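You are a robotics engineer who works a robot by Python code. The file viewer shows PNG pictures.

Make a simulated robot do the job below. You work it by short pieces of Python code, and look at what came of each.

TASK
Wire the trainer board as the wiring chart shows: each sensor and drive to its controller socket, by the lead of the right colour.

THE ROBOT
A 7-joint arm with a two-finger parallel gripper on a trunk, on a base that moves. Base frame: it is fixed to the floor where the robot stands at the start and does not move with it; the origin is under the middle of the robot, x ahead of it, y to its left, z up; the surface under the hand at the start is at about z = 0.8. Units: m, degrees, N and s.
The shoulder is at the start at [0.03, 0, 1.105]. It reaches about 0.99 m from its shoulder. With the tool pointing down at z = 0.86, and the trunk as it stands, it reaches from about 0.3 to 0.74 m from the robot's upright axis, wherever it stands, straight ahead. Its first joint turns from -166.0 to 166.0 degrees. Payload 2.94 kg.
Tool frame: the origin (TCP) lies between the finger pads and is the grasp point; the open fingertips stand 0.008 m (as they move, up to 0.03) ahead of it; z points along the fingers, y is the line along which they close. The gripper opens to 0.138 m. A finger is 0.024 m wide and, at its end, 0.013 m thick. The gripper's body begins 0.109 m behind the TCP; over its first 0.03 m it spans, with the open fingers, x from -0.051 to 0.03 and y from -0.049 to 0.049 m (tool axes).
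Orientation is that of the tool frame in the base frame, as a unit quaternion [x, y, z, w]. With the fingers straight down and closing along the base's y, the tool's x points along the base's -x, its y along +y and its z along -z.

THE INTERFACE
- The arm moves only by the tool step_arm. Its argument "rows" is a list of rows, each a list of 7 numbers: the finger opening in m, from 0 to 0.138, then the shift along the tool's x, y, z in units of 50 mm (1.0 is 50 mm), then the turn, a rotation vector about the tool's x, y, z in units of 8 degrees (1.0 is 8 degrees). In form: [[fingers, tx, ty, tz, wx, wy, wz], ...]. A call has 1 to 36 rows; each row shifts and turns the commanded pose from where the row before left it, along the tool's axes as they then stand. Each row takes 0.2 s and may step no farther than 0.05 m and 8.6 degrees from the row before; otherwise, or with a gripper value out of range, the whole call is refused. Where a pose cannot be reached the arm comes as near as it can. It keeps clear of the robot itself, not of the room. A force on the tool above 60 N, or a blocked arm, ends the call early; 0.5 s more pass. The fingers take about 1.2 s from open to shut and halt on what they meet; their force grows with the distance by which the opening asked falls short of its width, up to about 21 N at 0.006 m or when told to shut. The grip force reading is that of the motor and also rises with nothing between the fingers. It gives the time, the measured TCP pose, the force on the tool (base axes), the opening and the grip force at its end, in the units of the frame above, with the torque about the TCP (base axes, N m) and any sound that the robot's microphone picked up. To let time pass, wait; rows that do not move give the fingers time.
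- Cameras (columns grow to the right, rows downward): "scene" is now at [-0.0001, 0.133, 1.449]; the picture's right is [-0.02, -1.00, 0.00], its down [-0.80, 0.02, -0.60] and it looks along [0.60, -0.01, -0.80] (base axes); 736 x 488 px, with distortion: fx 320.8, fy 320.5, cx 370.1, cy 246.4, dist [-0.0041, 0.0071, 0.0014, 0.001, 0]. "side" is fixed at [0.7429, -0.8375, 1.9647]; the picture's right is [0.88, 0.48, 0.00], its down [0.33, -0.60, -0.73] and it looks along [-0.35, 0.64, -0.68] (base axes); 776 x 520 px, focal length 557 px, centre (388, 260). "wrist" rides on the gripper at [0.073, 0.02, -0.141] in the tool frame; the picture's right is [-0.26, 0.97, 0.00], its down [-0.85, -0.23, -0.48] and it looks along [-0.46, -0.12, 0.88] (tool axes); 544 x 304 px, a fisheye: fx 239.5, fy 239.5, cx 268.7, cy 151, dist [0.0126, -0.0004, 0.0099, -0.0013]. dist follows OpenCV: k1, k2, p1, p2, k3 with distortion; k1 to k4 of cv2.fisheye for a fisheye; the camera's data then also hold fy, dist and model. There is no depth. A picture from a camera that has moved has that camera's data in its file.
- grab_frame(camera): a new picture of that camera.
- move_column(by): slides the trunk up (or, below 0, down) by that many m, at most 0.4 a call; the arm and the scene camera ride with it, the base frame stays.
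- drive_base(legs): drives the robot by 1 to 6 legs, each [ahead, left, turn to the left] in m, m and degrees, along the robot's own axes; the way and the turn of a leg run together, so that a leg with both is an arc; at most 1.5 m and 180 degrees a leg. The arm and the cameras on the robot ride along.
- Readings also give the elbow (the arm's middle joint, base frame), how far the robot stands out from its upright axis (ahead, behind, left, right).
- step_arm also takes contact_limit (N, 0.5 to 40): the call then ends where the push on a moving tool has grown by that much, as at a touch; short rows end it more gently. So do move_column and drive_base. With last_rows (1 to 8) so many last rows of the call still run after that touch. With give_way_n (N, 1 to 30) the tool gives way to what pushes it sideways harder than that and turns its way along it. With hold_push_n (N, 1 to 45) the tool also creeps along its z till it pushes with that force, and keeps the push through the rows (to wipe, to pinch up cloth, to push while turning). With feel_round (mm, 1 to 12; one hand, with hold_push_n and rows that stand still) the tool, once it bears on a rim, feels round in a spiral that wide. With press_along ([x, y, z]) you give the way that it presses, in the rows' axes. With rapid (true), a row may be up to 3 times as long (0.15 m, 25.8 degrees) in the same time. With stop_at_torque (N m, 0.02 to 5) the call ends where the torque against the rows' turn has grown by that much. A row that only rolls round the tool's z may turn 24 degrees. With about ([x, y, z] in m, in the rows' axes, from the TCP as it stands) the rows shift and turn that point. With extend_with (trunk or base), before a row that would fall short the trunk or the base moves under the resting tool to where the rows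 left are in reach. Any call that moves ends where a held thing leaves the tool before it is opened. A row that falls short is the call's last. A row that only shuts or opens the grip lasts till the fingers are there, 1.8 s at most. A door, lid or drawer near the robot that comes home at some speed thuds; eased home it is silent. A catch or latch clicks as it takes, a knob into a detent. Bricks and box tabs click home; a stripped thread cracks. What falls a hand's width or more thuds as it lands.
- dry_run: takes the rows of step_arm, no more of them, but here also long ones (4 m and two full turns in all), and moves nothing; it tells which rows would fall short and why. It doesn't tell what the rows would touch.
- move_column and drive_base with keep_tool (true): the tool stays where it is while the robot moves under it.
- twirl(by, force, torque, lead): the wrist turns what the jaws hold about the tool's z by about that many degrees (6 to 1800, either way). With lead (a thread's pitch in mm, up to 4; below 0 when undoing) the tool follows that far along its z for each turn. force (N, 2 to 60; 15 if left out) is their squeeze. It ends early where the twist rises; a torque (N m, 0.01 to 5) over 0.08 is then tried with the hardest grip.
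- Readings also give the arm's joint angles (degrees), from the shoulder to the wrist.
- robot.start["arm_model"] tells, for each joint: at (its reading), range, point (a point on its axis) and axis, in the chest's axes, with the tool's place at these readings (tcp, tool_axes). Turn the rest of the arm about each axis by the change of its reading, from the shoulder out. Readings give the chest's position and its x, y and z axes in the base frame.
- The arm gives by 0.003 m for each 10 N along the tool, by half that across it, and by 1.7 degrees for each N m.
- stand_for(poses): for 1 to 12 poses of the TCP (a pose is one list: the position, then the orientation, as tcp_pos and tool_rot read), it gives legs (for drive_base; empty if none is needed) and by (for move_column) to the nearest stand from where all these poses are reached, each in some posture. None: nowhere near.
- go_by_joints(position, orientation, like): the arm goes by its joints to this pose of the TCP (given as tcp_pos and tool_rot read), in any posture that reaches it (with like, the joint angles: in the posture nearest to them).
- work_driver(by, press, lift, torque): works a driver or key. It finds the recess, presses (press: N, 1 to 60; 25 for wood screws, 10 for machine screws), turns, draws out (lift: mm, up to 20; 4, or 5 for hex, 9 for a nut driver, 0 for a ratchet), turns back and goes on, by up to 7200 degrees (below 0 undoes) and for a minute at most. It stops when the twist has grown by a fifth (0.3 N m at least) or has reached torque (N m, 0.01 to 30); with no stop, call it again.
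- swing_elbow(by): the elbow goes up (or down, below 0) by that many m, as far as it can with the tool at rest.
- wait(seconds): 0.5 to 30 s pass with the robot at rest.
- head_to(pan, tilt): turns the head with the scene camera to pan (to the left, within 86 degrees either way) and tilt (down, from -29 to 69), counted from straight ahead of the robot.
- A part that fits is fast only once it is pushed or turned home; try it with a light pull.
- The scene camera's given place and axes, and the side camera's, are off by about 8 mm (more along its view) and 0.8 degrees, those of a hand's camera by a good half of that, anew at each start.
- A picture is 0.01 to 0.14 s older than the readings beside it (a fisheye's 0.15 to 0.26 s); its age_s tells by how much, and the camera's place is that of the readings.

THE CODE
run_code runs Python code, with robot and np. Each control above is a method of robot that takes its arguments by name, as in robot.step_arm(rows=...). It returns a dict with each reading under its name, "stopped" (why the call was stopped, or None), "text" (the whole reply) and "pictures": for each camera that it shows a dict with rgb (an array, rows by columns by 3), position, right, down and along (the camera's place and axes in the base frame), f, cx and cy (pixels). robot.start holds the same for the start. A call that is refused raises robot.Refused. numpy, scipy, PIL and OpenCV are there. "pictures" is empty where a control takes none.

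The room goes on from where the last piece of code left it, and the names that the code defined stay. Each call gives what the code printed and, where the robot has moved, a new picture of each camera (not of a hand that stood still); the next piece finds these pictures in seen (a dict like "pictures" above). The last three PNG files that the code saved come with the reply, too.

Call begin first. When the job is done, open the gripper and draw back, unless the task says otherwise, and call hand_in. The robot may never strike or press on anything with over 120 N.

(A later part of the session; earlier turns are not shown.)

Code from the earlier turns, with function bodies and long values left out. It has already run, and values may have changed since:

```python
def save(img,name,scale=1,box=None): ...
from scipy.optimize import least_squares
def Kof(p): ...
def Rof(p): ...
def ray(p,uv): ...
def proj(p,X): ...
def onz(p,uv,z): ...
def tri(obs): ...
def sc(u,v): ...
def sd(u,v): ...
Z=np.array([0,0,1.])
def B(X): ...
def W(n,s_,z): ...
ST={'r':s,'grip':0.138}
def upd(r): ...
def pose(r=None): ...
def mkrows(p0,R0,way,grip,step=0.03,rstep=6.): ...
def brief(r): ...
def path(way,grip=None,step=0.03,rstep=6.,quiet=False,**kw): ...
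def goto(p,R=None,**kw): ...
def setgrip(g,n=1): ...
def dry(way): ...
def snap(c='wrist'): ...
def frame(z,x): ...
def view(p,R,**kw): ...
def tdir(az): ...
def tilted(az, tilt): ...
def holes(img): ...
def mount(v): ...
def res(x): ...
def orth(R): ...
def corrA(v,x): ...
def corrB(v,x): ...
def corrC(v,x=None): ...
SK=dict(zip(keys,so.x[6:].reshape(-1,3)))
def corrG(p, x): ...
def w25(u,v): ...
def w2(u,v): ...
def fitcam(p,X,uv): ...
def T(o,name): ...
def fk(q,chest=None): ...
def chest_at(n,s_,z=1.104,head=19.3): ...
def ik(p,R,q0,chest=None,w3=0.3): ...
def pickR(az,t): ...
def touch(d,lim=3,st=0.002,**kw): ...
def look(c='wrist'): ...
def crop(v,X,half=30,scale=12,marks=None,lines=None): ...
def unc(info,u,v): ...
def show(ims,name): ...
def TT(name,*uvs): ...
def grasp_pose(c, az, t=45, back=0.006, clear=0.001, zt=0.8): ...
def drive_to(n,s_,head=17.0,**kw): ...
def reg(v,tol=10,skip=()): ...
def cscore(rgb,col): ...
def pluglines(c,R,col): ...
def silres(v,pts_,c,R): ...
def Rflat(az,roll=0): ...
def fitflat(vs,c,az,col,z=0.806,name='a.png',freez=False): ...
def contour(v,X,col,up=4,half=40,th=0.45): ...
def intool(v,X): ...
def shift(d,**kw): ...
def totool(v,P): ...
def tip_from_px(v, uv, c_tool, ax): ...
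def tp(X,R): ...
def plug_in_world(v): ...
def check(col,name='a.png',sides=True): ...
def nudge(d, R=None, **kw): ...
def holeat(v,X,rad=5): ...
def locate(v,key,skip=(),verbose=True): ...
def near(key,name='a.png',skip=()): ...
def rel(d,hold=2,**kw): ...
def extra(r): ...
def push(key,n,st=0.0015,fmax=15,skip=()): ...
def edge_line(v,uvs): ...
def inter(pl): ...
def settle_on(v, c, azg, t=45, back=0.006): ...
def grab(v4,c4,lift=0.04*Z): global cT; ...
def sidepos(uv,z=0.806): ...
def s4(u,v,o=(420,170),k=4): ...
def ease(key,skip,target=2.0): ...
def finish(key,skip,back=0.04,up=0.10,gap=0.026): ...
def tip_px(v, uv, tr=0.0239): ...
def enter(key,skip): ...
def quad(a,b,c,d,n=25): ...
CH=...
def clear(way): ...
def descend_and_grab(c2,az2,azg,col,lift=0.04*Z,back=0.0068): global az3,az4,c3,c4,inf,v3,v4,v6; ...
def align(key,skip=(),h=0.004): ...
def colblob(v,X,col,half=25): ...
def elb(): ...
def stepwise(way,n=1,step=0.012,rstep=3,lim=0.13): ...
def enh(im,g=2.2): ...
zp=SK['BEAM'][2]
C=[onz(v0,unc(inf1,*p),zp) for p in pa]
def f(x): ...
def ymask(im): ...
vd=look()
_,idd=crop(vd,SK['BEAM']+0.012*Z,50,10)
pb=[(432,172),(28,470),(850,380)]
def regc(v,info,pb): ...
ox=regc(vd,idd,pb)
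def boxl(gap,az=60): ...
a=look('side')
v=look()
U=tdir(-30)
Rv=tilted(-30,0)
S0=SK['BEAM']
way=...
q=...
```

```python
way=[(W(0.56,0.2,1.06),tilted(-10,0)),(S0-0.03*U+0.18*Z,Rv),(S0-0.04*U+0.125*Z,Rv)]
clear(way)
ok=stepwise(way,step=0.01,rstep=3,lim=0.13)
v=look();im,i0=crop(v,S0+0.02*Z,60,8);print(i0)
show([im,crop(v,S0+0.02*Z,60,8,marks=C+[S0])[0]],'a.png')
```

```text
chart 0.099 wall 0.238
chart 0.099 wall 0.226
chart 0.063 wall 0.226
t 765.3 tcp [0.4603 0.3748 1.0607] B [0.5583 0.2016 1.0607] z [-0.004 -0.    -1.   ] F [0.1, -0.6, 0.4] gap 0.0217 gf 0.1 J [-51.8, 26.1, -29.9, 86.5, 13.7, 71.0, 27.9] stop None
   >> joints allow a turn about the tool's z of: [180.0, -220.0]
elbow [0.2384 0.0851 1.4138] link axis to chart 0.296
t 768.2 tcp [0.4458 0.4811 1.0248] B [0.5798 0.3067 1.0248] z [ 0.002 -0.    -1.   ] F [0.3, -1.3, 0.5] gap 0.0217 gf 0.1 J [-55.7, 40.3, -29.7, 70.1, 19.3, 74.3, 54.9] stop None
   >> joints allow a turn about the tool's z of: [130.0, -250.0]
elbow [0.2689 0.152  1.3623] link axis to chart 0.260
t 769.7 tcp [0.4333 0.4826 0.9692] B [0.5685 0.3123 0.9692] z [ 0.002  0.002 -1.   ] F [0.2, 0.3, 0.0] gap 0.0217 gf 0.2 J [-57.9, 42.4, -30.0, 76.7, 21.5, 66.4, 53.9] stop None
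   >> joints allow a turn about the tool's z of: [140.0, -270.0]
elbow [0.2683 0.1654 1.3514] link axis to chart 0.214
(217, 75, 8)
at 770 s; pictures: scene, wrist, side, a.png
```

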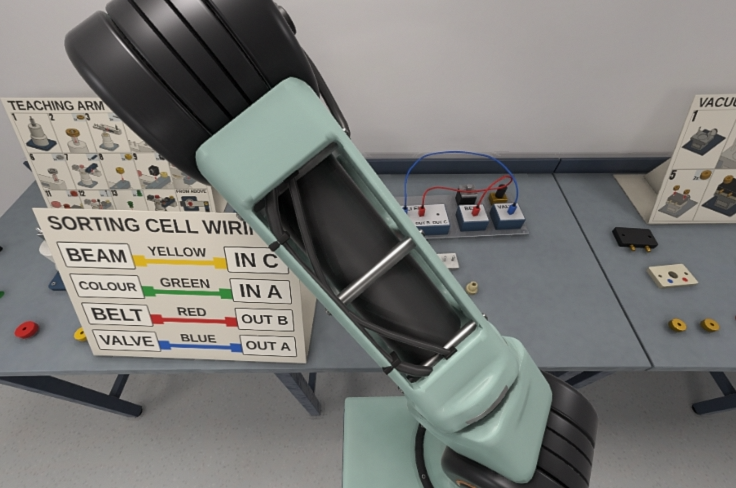

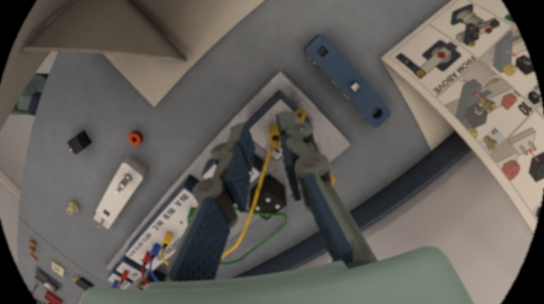

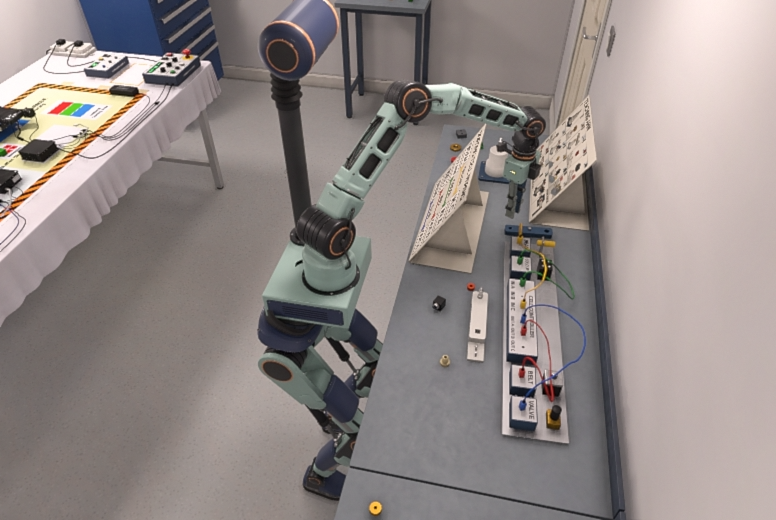

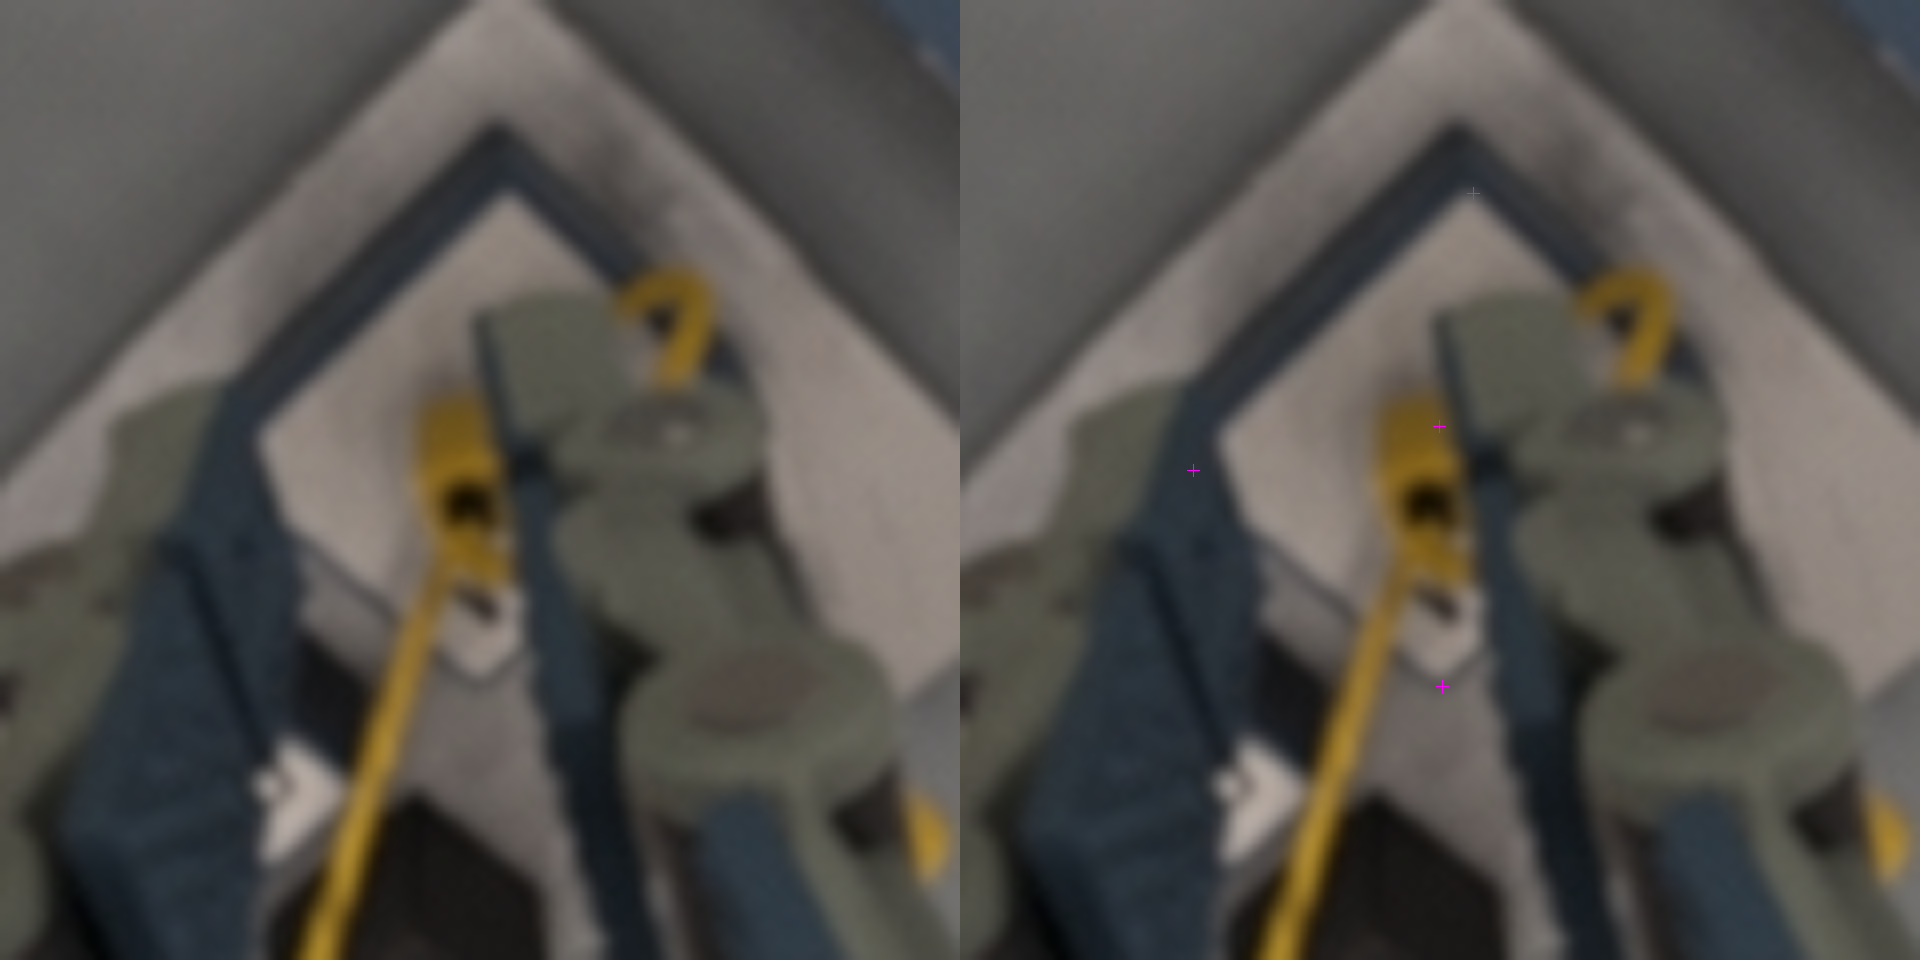

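```python
ok=stepwise([(S0-0.04*U+0.08*Z,Rv)],step=0.007,rstep=3,lim=0.12)
r=goto(S0-0.04*U+0.04*Z,Rv,step=0.005,contact_limit=3);elb()
if not r['stopped']:
    r=touch(0.014,2.5,0.001)
    r=rel(0.0018*Z);brief(r)
v=look();im,i0=crop(v,S0+0.01*Z,60,8);print(i0,intool(v,S0))
show([im,crop(v,S0+0.01*Z,60,8,marks=C+[S0,S0+0.028*Z])[0]],'a.png')
a=look('side');show([crop(a,SK['BEAM']+0.02*Z,40,14)[0]],'b.png')
```

```text
t 772.1 tcp [0.4361 0.4852 0.9262] B [0.572  0.3138 0.9262] z [ 0.002  0.002 -1.   ] F [0.8, -0.5, 0.2] gap 0.0217 gf 0.1 J [-57.0, 45.8, -28.4, 78.2, 22.8, 61.6, 53.1] stop None
   >> joints allow a turn about the tool's z of: [140.0, -270.0]
elbow [0.2775 0.1717 1.3347] link axis to chart 0.179
t 774.3 tcp [0.4336 0.4826 0.8828] B [0.5687 0.3122 0.8828] z [ 0.002 -0.    -1.   ] F [-1.0, -0.4, -0.3] gap 0.0217 gf 0.0 J [-56.4, 48.5, -26.9, 80.5, 23.9, 56.6, 52.2] stop None
   >> joints allow a turn about the tool's z of: [140.0, -270.0]
elbow [0.2862 0.1846 1.3207] link axis to chart 0.146
t 777.5 tcp [0.4345 0.4817 0.8746] B [0.5693 0.311  0.8746] z [ 0.002  0.002 -1.   ] F [0.0, 0.3, 1.0] gap 0.0217 gf 0.1 J [-56.2, 49.2, -26.5, 80.7, 24.1, 55.6, 52.0] stop stopped in row 14: the force on the tool changed by as much as was asked; the commanded pose now lies on the row's line, as far along as the tool got
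   >> joints allow a turn about the tool's z of: [140.0, -270.0] | stopped in row 14: the force on the tool changed by as much as was asked; the commanded pose now lies on the row's line, as far along as the tool got
t 778.2 tcp [0.4354 0.4815 0.8756] B [0.5701 0.3105 0.8756] z [ 0.002  0.002 -1.   ] F [-1.4, 1.1, -0.3] gap 0.0217 gf 0.0 J [-56.2, 49.1, -26.6, 80.7, 24.1, 55.7, 52.0] stop None
   >> mean force: [-0.63, 0.29, 0.26] | joints allow a turn about the tool's z of: [140.0, -270.0]
(220, 117, 8) [-0.0389  0.0015  0.0307]
at 779 s; pictures: scene, wrist, side, a.png, b.png
```

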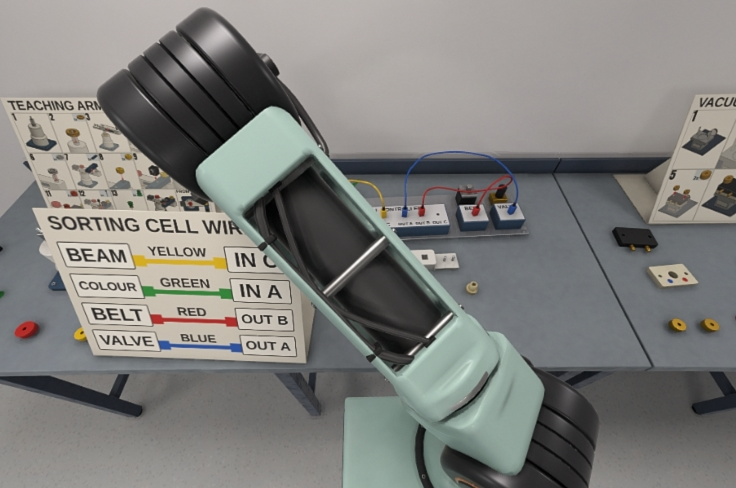

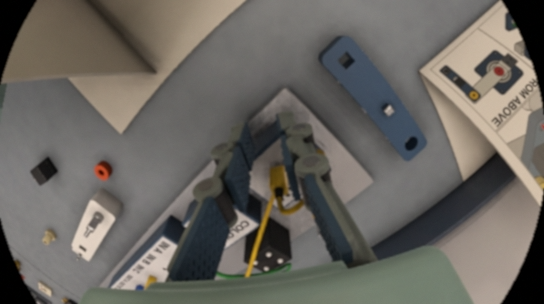

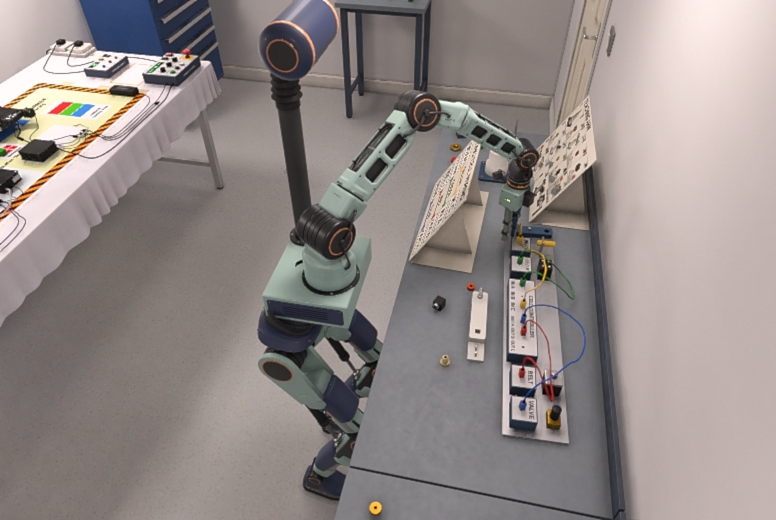

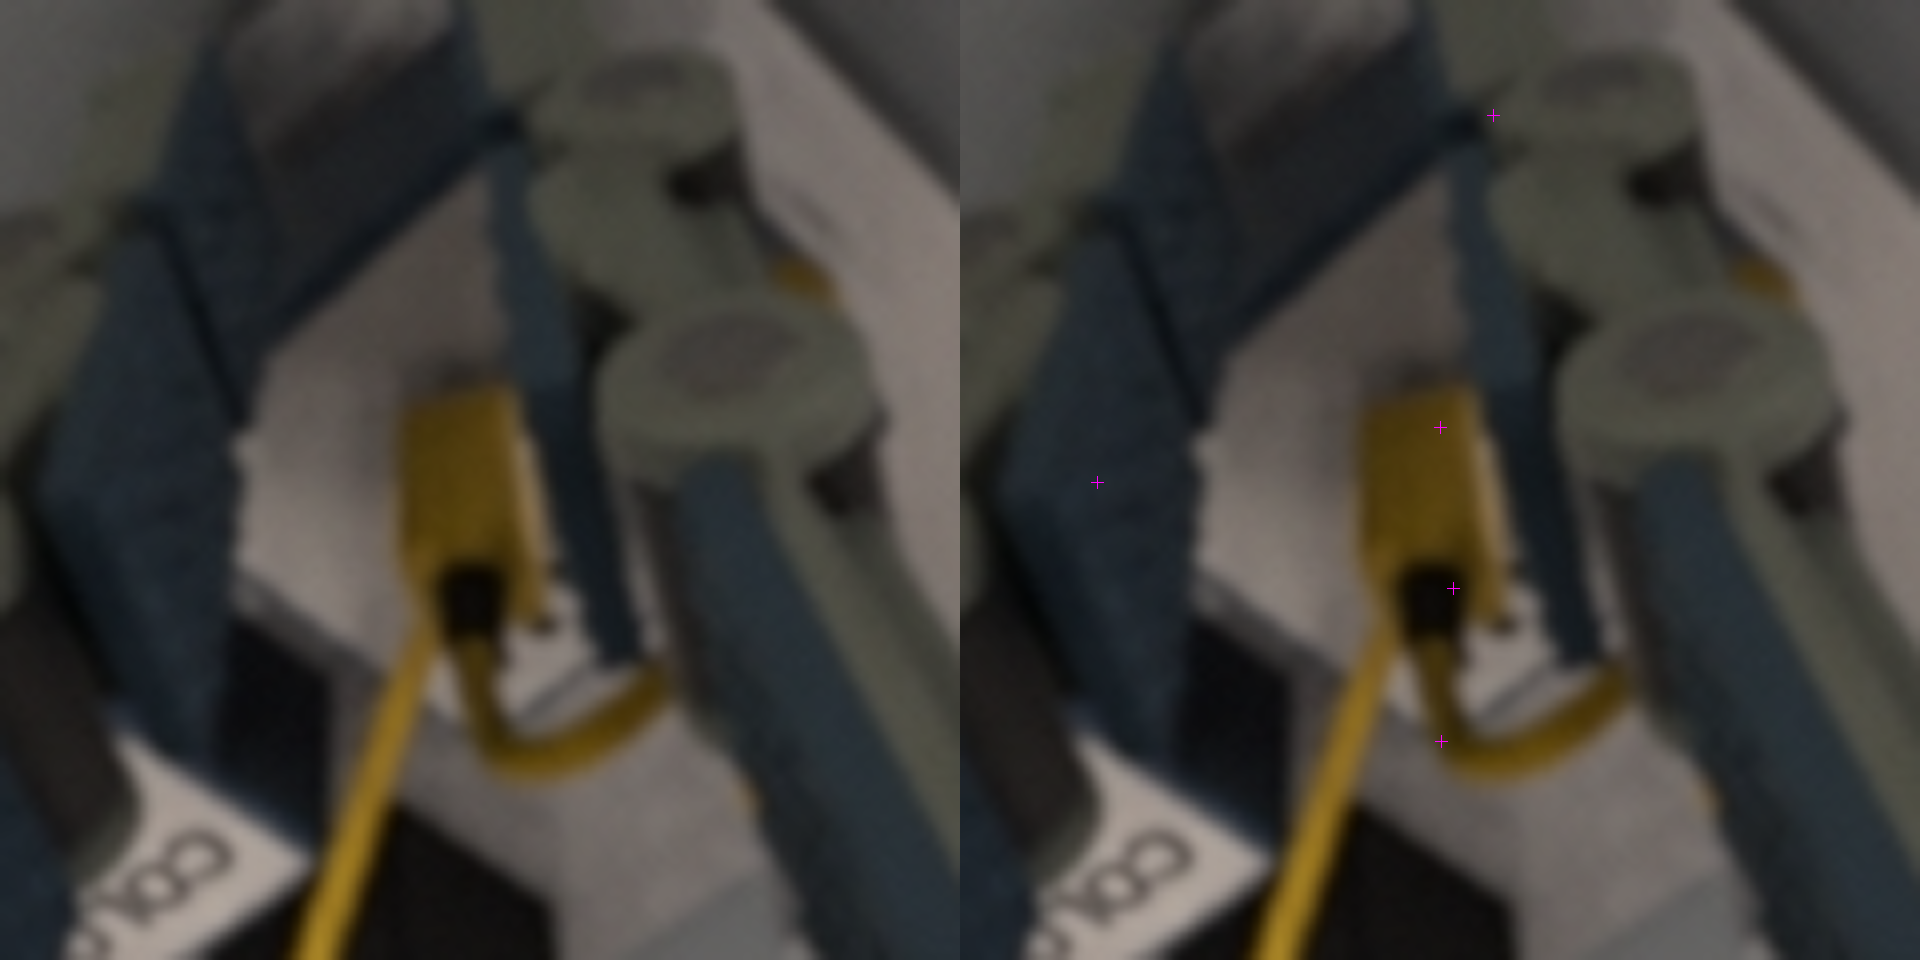

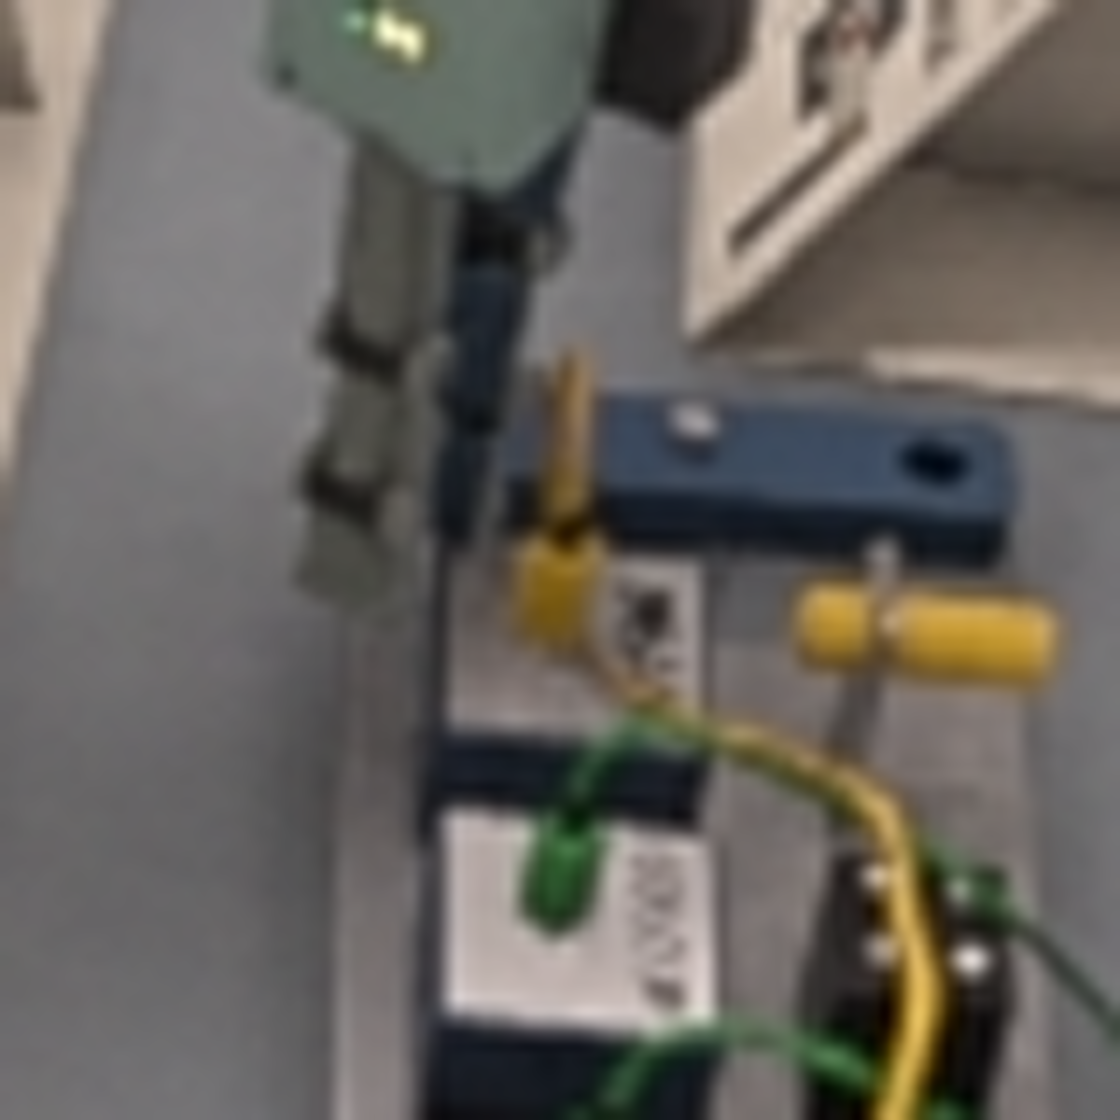

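```python
rel(0.0005*Z,hold=1)
vs=[]
for i in range(13):
    r=rel(0.003*U,hold=2);F=np.array(r['mean force']);p,_=pose()
    print('u %.4f y %.4f z %.4f'%((p-S0)@U,(p-S0)@tdir(60),p[2]),'F u,y,z',round(F@U,1),round(F@tdir(60),1),F[2],extra(r))
    if i in (4,7,9,11,12): vs.append(look())
    if np.linalg.norm(F)>6: vs.append(look());break
elb()
ims=[enh(crop(w,S0+0.01*Z,48,4)[0],1.6) for w in vs[-5:]];show(ims,'a.png')
a=look('side');show([crop(a,SK['BEAM']+0.02*Z,40,12)[0],enh(crop(vs[-1],S0+0.005*U,48,10)[0],1.6)],'b.png')
```

```text
u -0.0366 y -0.0009 z 0.8767 F u,y,z -0.4 0.1 -0.12 
u -0.0354 y 0.0005 z 0.8769 F u,y,z -0.1 -0.1 -0.16 
u -0.0321 y -0.0007 z 0.8773 F u,y,z 0.2 0.2 -0.07 
u -0.0296 y 0.0000 z 0.8760 F u,y,z 0.4 0.2 -0.12 
u -0.0255 y -0.0001 z 0.8754 F u,y,z -0.3 0.0 -0.1 
u -0.0223 y -0.0001 z 0.8762 F u,y,z -0.0 0.6 0.27 
u -0.0188 y 0.0002 z 0.8764 F u,y,z -0.6 0.4 0.41 
u -0.0154 y -0.0002 z 0.8782 F u,y,z -0.9 0.2 0.64 
u -0.0140 y -0.0008 z 0.8762 F u,y,z -0.7 0.9 0.41 
u -0.0103 y -0.0007 z 0.8767 F u,y,z -1.0 0.5 0.1 
u -0.0078 y -0.0002 z 0.8765 F u,y,z -1.8 -0.1 0.44 
u -0.0037 y 0.0006 z 0.8770 F u,y,z -1.4 -0.8 0.07 
u -0.0019 y 0.0011 z 0.8763 F u,y,z -0.7 0.2 -0.04 
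elbow [0.3126 0.1746 1.3047] link axis to chart 0.156
at 798 s; pictures: scene, wrist, side, a.png, b.png
```

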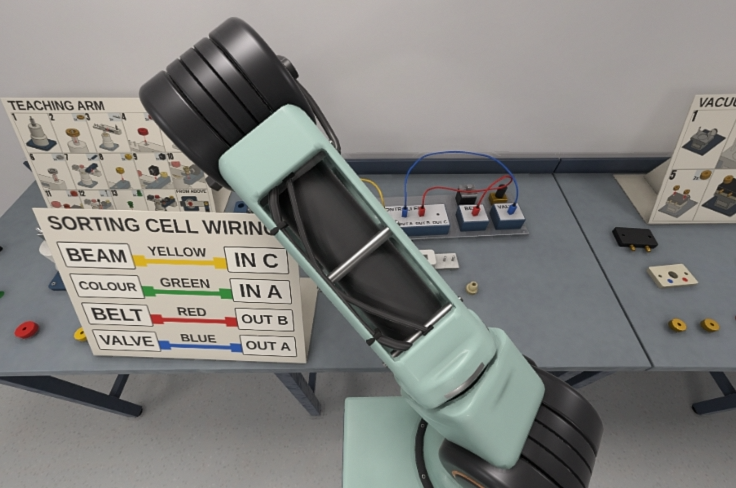

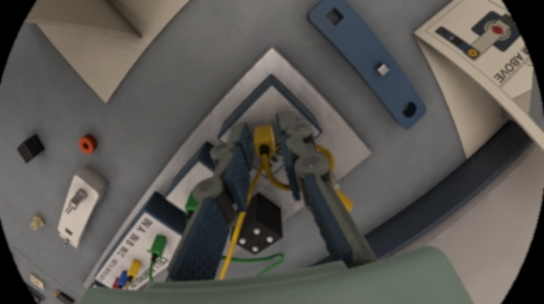

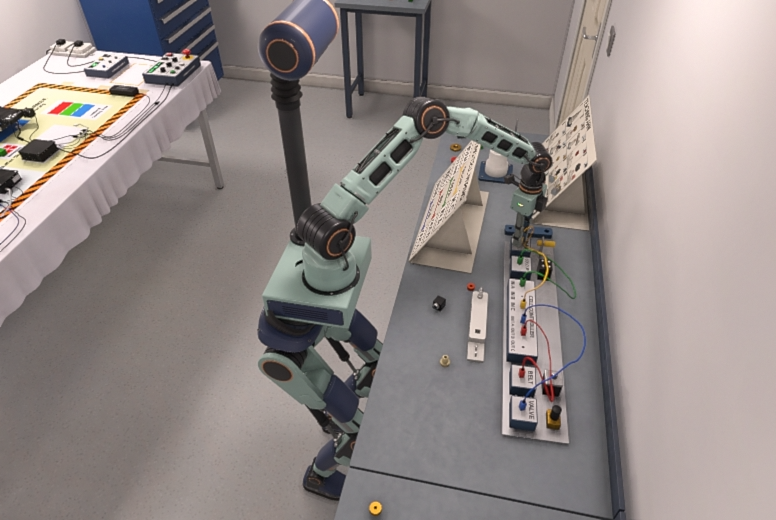

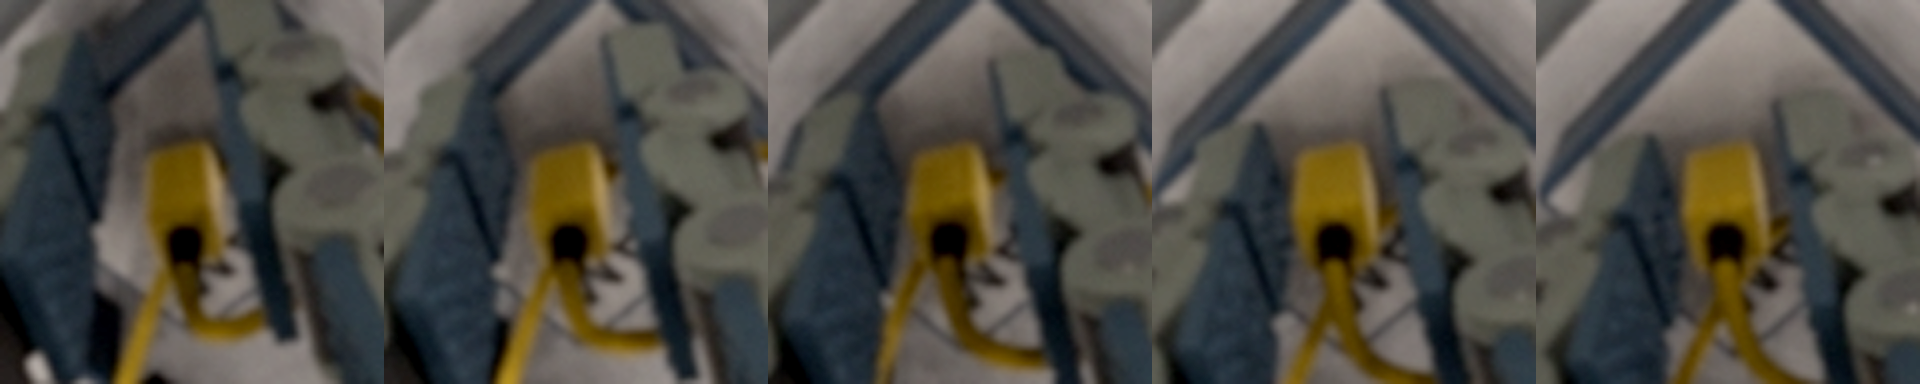

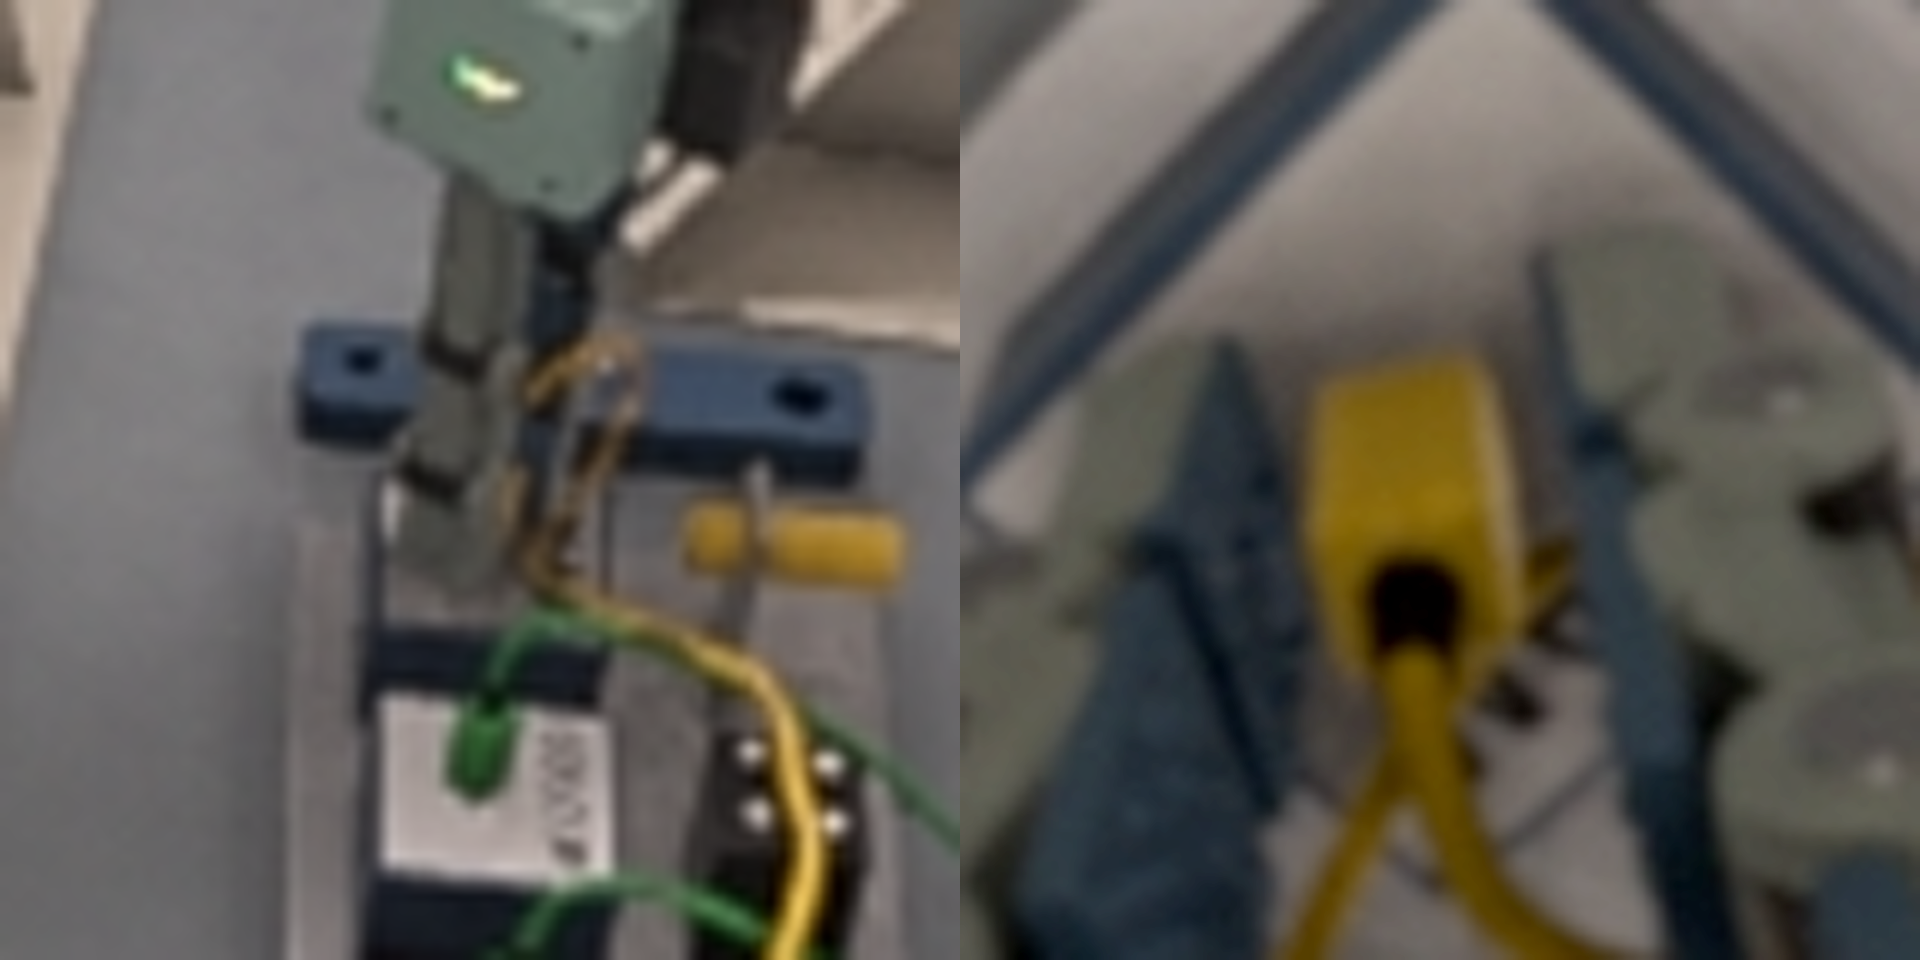

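```python
rel(0.003*U,hold=2);rel(0.004*Z,hold=1);r=rel(0.004*Z,hold=2);brief(r)
v=look();print(intool(v,S0))
def box2(o,az=60):
    h=tdir(az);y=tdir(az+90);L=[]
    c=[o+a_*0.006*h+b_*0.007*y for a_,b_ in ((1,1),(1,-1),(-1,-1),(-1,1))]
    for i in range(4):
        L+=[(c[i],c[(i+1)%4]),(c[i]+0.026*Z,c[(i+1)%4]+0.026*Z),(c[i],c[i]+0.026*Z)]
    return L
o=totool(v,np.array([0,0,intool(v,S0)[2]]))
show([enh(crop(v,o+0.012*Z,36,12)[0],1.5),enh(crop(v,o+0.012*Z,36,12,lines=box2(o),marks=C)[0],1.5)],'a.png')
```

```text
t 804.1 tcp [0.4743 0.4757 0.8842] B [0.6049 0.2922 0.8842] z [ 0.004  0.002 -1.   ] F [-1.1, -0.2, 0.0] gap 0.022 gf 0.1 J [-51.5, 50.9, -26.4, 75.3, 23.6, 59.0, 49.6] stop None
   >> mean force: [-0.8, -0.41, -0.24] | joints allow a turn about the tool's z of: [140.0, -260.0]
[ 0.0007 -0.0003  0.0388]
at 805 s; pictures: scene, wrist, side, a.png
```

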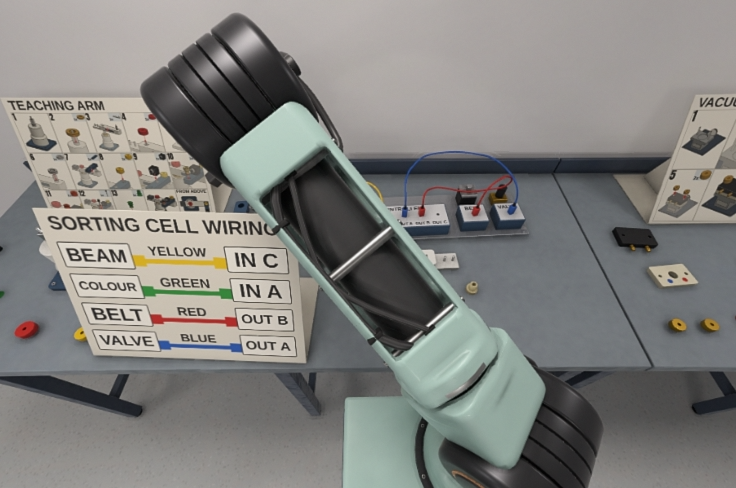

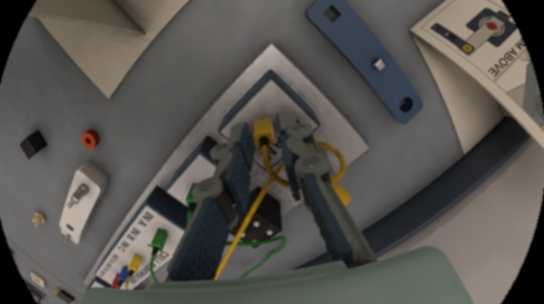

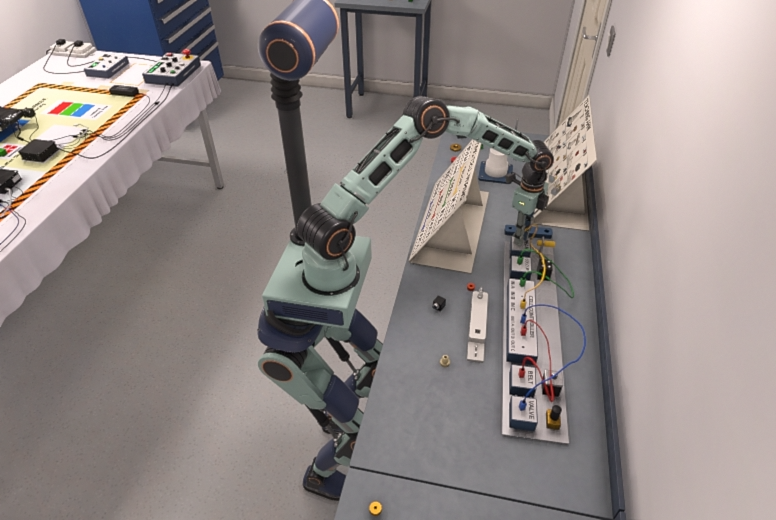

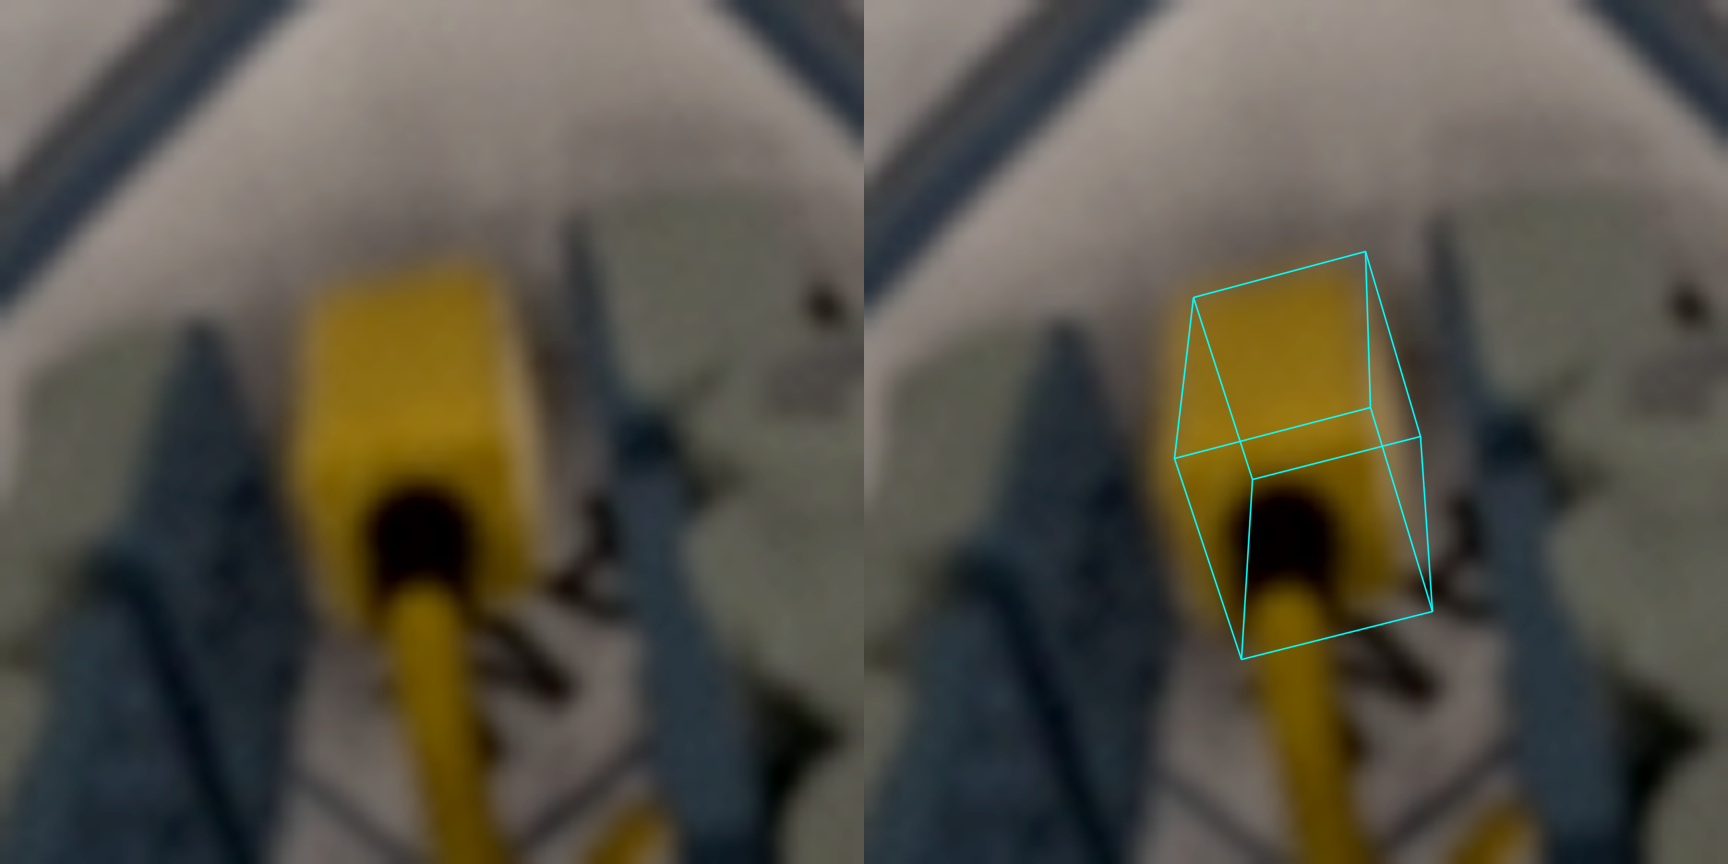

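```python
rel(-0.0012*tdir(60)-0.0007*U,hold=2)
setgrip(0.016);setgrip(0.0,2)
v0_=look();print(ST['r']['mean force'],ST['r']['tcp_pos'])
def vstep(st):
    F=np.array(ST['r']['mean force'],float);lat=np.clip(F*[1,1,0]*0.00012,-0.0005,0.0005)
    r=rel(-st*Z+lat,hold=1);e=extra(r);v=look();F=np.array(ST['r']['mean force'])
    print('st',st,'F',B(F).round(1),'z',ST['r']['tcp_pos'][2],'gap',ST['r']['finger_gap'],e,extra(ST['r']));return v,F
vs=[v0_]
for i in range(12):
    v,F=vstep(0.001);vs.append(v)
    if F[2]>16 or np.hypot(*F[:2])>8: break
show([enh(crop(w,totool(w,np.array([0,0,0.03])),50,6)[0],1.5) for w in (vs[0],vs[len(vs)//2],vs[-1])],'a.png')
```

```text
t 805.9 tcp [0.4744 0.4744 0.8837] B [0.6045 0.2909 0.8837] z [-0.006 -0.003 -1.   ] F [-0.8, 0.1, 0.6] gap 0.0165 gf 0.1 J [-51.3, 51.0, -26.2, 75.1, 23.7, 59.5, 49.4] stop None
   >> mean force: [-0.29, 0.32, -0.12] | joints allow a turn about the tool's z of: [140.0, -260.0]
t 807.1 tcp [0.4745 0.4742 0.8835] B [0.6046 0.2907 0.8835] z [-0.004  0.    -1.   ] F [0.1, 2.0, 1.1] gap 0.0132 gf 21.2 J [-51.3, 50.9, -26.2, 75.3, 23.8, 59.3, 49.3] stop None
   >> mean force: [-0.46, 0.98, 0.01] | joints allow a turn about the tool's z of: [140.0, -260.0]
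[-0.48, 2.26, 0.24] [0.4745, 0.4742, 0.8835]
st 0.001 F [0.1 0.8 2.7] z 0.8835 gap 0.0132  
st 0.001 F [-0.2  0.8  2. ] z 0.8835 gap 0.0132  
st 0.001 F [-0.6  0.6  4.4] z 0.8835 gap 0.0132  
st 0.001 F [-0.2  0.6  6.1] z 0.8835 gap 0.0132  
st 0.001 F [-0.2  0.   7.7] z 0.8835 gap 0.0132  
st 0.001 F [-0.7 -0.1  9.2] z 0.8831 gap 0.0132  
st 0.001 F [-1.  -0.1  9.2] z 0.8827 gap 0.0132 heard: snap 
st 0.001 F [-1.1  0.2  9.7] z 0.8816 gap 0.0132  
st 0.001 F [-1.3 -0.5 11.3] z 0.8815 gap 0.0132  
st 0.001 F [-1.8 -0.7 13. ] z 0.8815 gap 0.0132  
st 0.001 F [-0.3 -0.3 15. ] z 0.8815 gap 0.0132  
st 0.001 F [-0.5 -0.6 16.7] z 0.8815 gap 0.0132
at 820 s; pictures: scene, wrist, side, a.png
```

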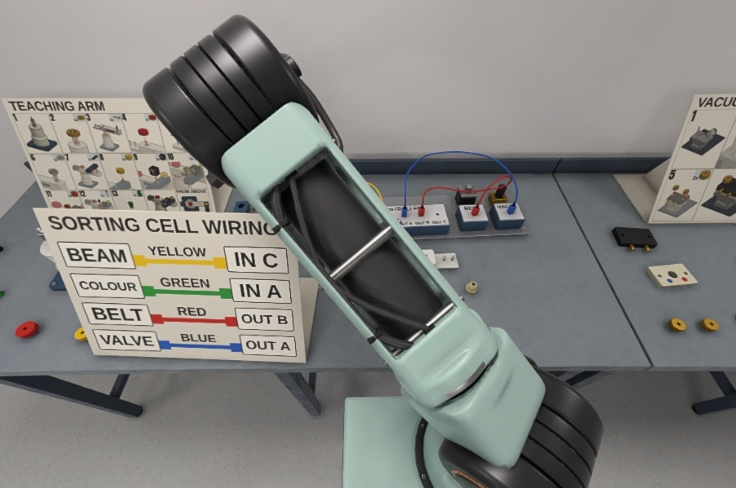

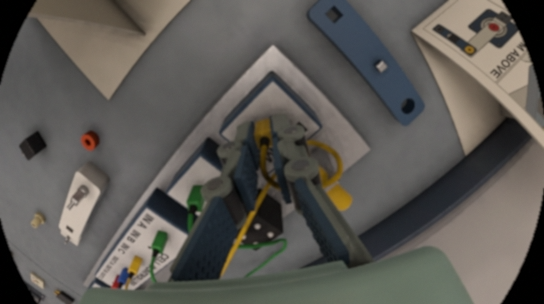

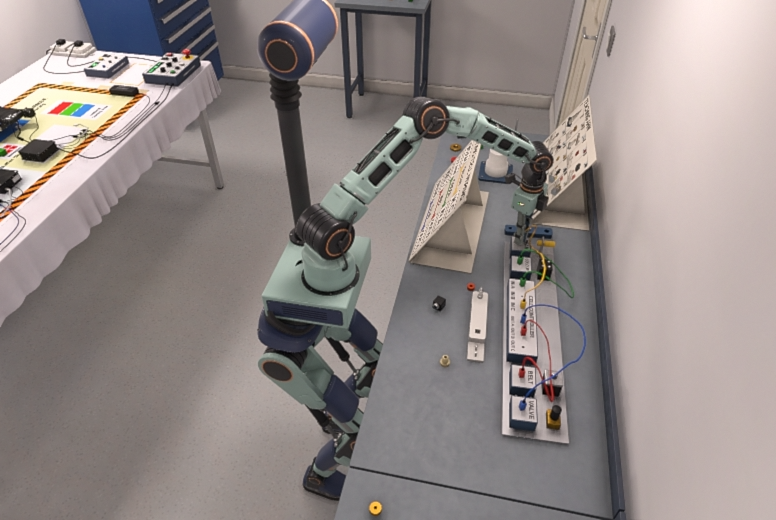

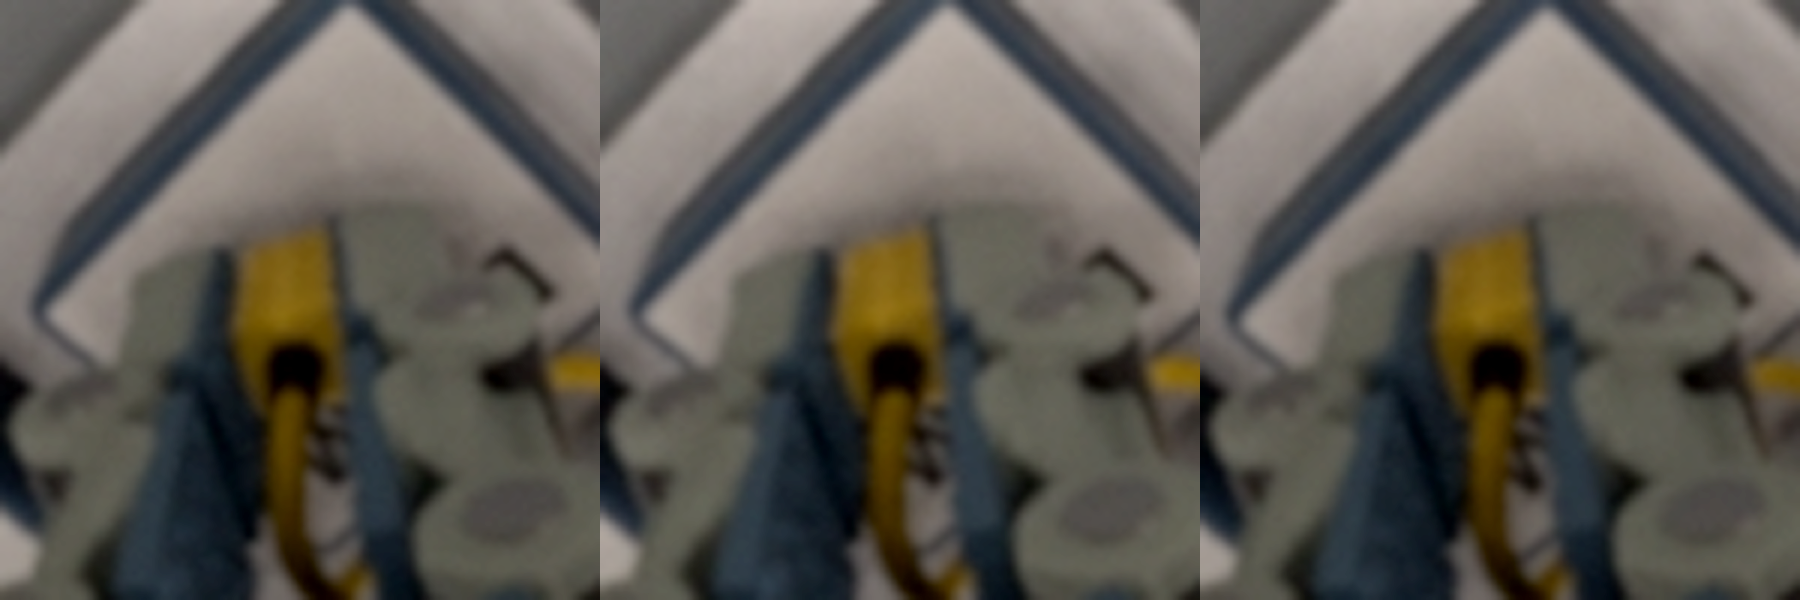

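```python
for i in range(14):
    Fz=ST['r']['mean force'][2]
    if Fz<-1.8: break
    vstep(-0.0025 if Fz>6 else -0.001)
for i in range(6):
    if ST['r']['mean force'][2]>2.5: break
    vstep(0.001)
setgrip(0.022)
p,R=pose()
r=goto(S0-0.03*U+0.045*Z,Rv,step=0.004,contact_limit=4);va=look()
r=goto(S0-0.035*U+0.13*Z,Rv,step=0.008,contact_limit=4);elb()
setgrip(0.04);vb=look()
show([enh(crop(w,S0+0.012*Z,45,8)[0],1.5) for w in (va,vb)],'a.png')
a=look('side');show([crop(a,SK['BEAM']+0.02*Z,40,12)[0]],'b.png')
```

```text
st -0.0025 F [ 0.2 -0.1 12.7] z 0.8814 gap 0.0132  
st -0.0025 F [-0.3  0.3  7.6] z 0.8814 gap 0.0132  
st -0.0025 F [1.1 0.6 3.5] z 0.8815 gap 0.0132  
st -0.001 F [2.3 0.2 2. ] z 0.8815 gap 0.0132  
st -0.001 F [1.  0.5 0.3] z 0.8815 gap 0.0132  
st -0.001 F [2.1 0.1 0.2] z 0.8815 gap 0.0132  
st -0.001 F [ 0.8 -1.  -2.3] z 0.8815 gap 0.0132  
st 0.001 F [-0.4 -0.2 -2. ] z 0.8815 gap 0.0132  
st 0.001 F [-1.  -0.8 -0.3] z 0.8815 gap 0.0132  
st 0.001 F [-1.2 -0.6 -0.1] z 0.8816 gap 0.0132  
st 0.001 F [-0.8 -0.3 -0.1] z 0.8816 gap 0.0132  
st 0.001 F [-0.2  1.6  2.5] z 0.8815 gap 0.0132  
st 0.001 F [1.  1.1 3.8] z 0.8815 gap 0.0132  
t 836.1 tcp [0.4742 0.4749 0.8815] B [0.6045 0.2915 0.8815] z [ 0.  0. -1.] F [-0.3, -0.1, -0.6] gap 0.0221 gf 0.2 J [-51.3, 51.0, -25.9, 75.6, 23.6, 58.7, 49.5] stop None
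   >> mean force: [-0.1, 0.04, -0.16] | joints allow a turn about the tool's z of: [140.0, -260.0]
t 838.4 tcp [0.4438 0.4803 0.8863] B [0.5776 0.3066 0.8863] z [ 0.  0. -1.] F [1.3, 0.2, 0.0] gap 0.0221 gf 0.0 J [-54.6, 48.6, -26.0, 79.1, 23.1, 57.5, 51.9] stop None
   >> joints allow a turn about the tool's z of: [140.0, -270.0]
t 843.0 tcp [0.4382 0.4859 0.9755] B [0.5742 0.3138 0.9755] z [-0.002  0.002 -1.   ] F [0.5, -1.0, 0.9] gap 0.0221 gf 0.0 J [-55.8, 42.1, -27.4, 74.9, 19.7, 67.6, 54.5] stop None
   >> joints allow a turn about the tool's z of: [130.0, -260.0]
elbow [0.274  0.1586 1.3539] link axis to chart 0.222
t 843.6 tcp [0.4382 0.4858 0.9757] B [0.5741 0.3137 0.9757] z [-0.002  0.002 -1.   ] F [0.0, -0.5, 0.2] gap 0.04 gf 0.2 J [-55.8, 42.1, -27.5, 74.9, 19.7, 67.6, 54.5] stop None
   >> mean force: [0.09, -0.05, -0.06] | joints allow a turn about the tool's z of: [130.0, -260.0]
at 845 s; pictures: scene, wrist, side, a.png, b.png
```

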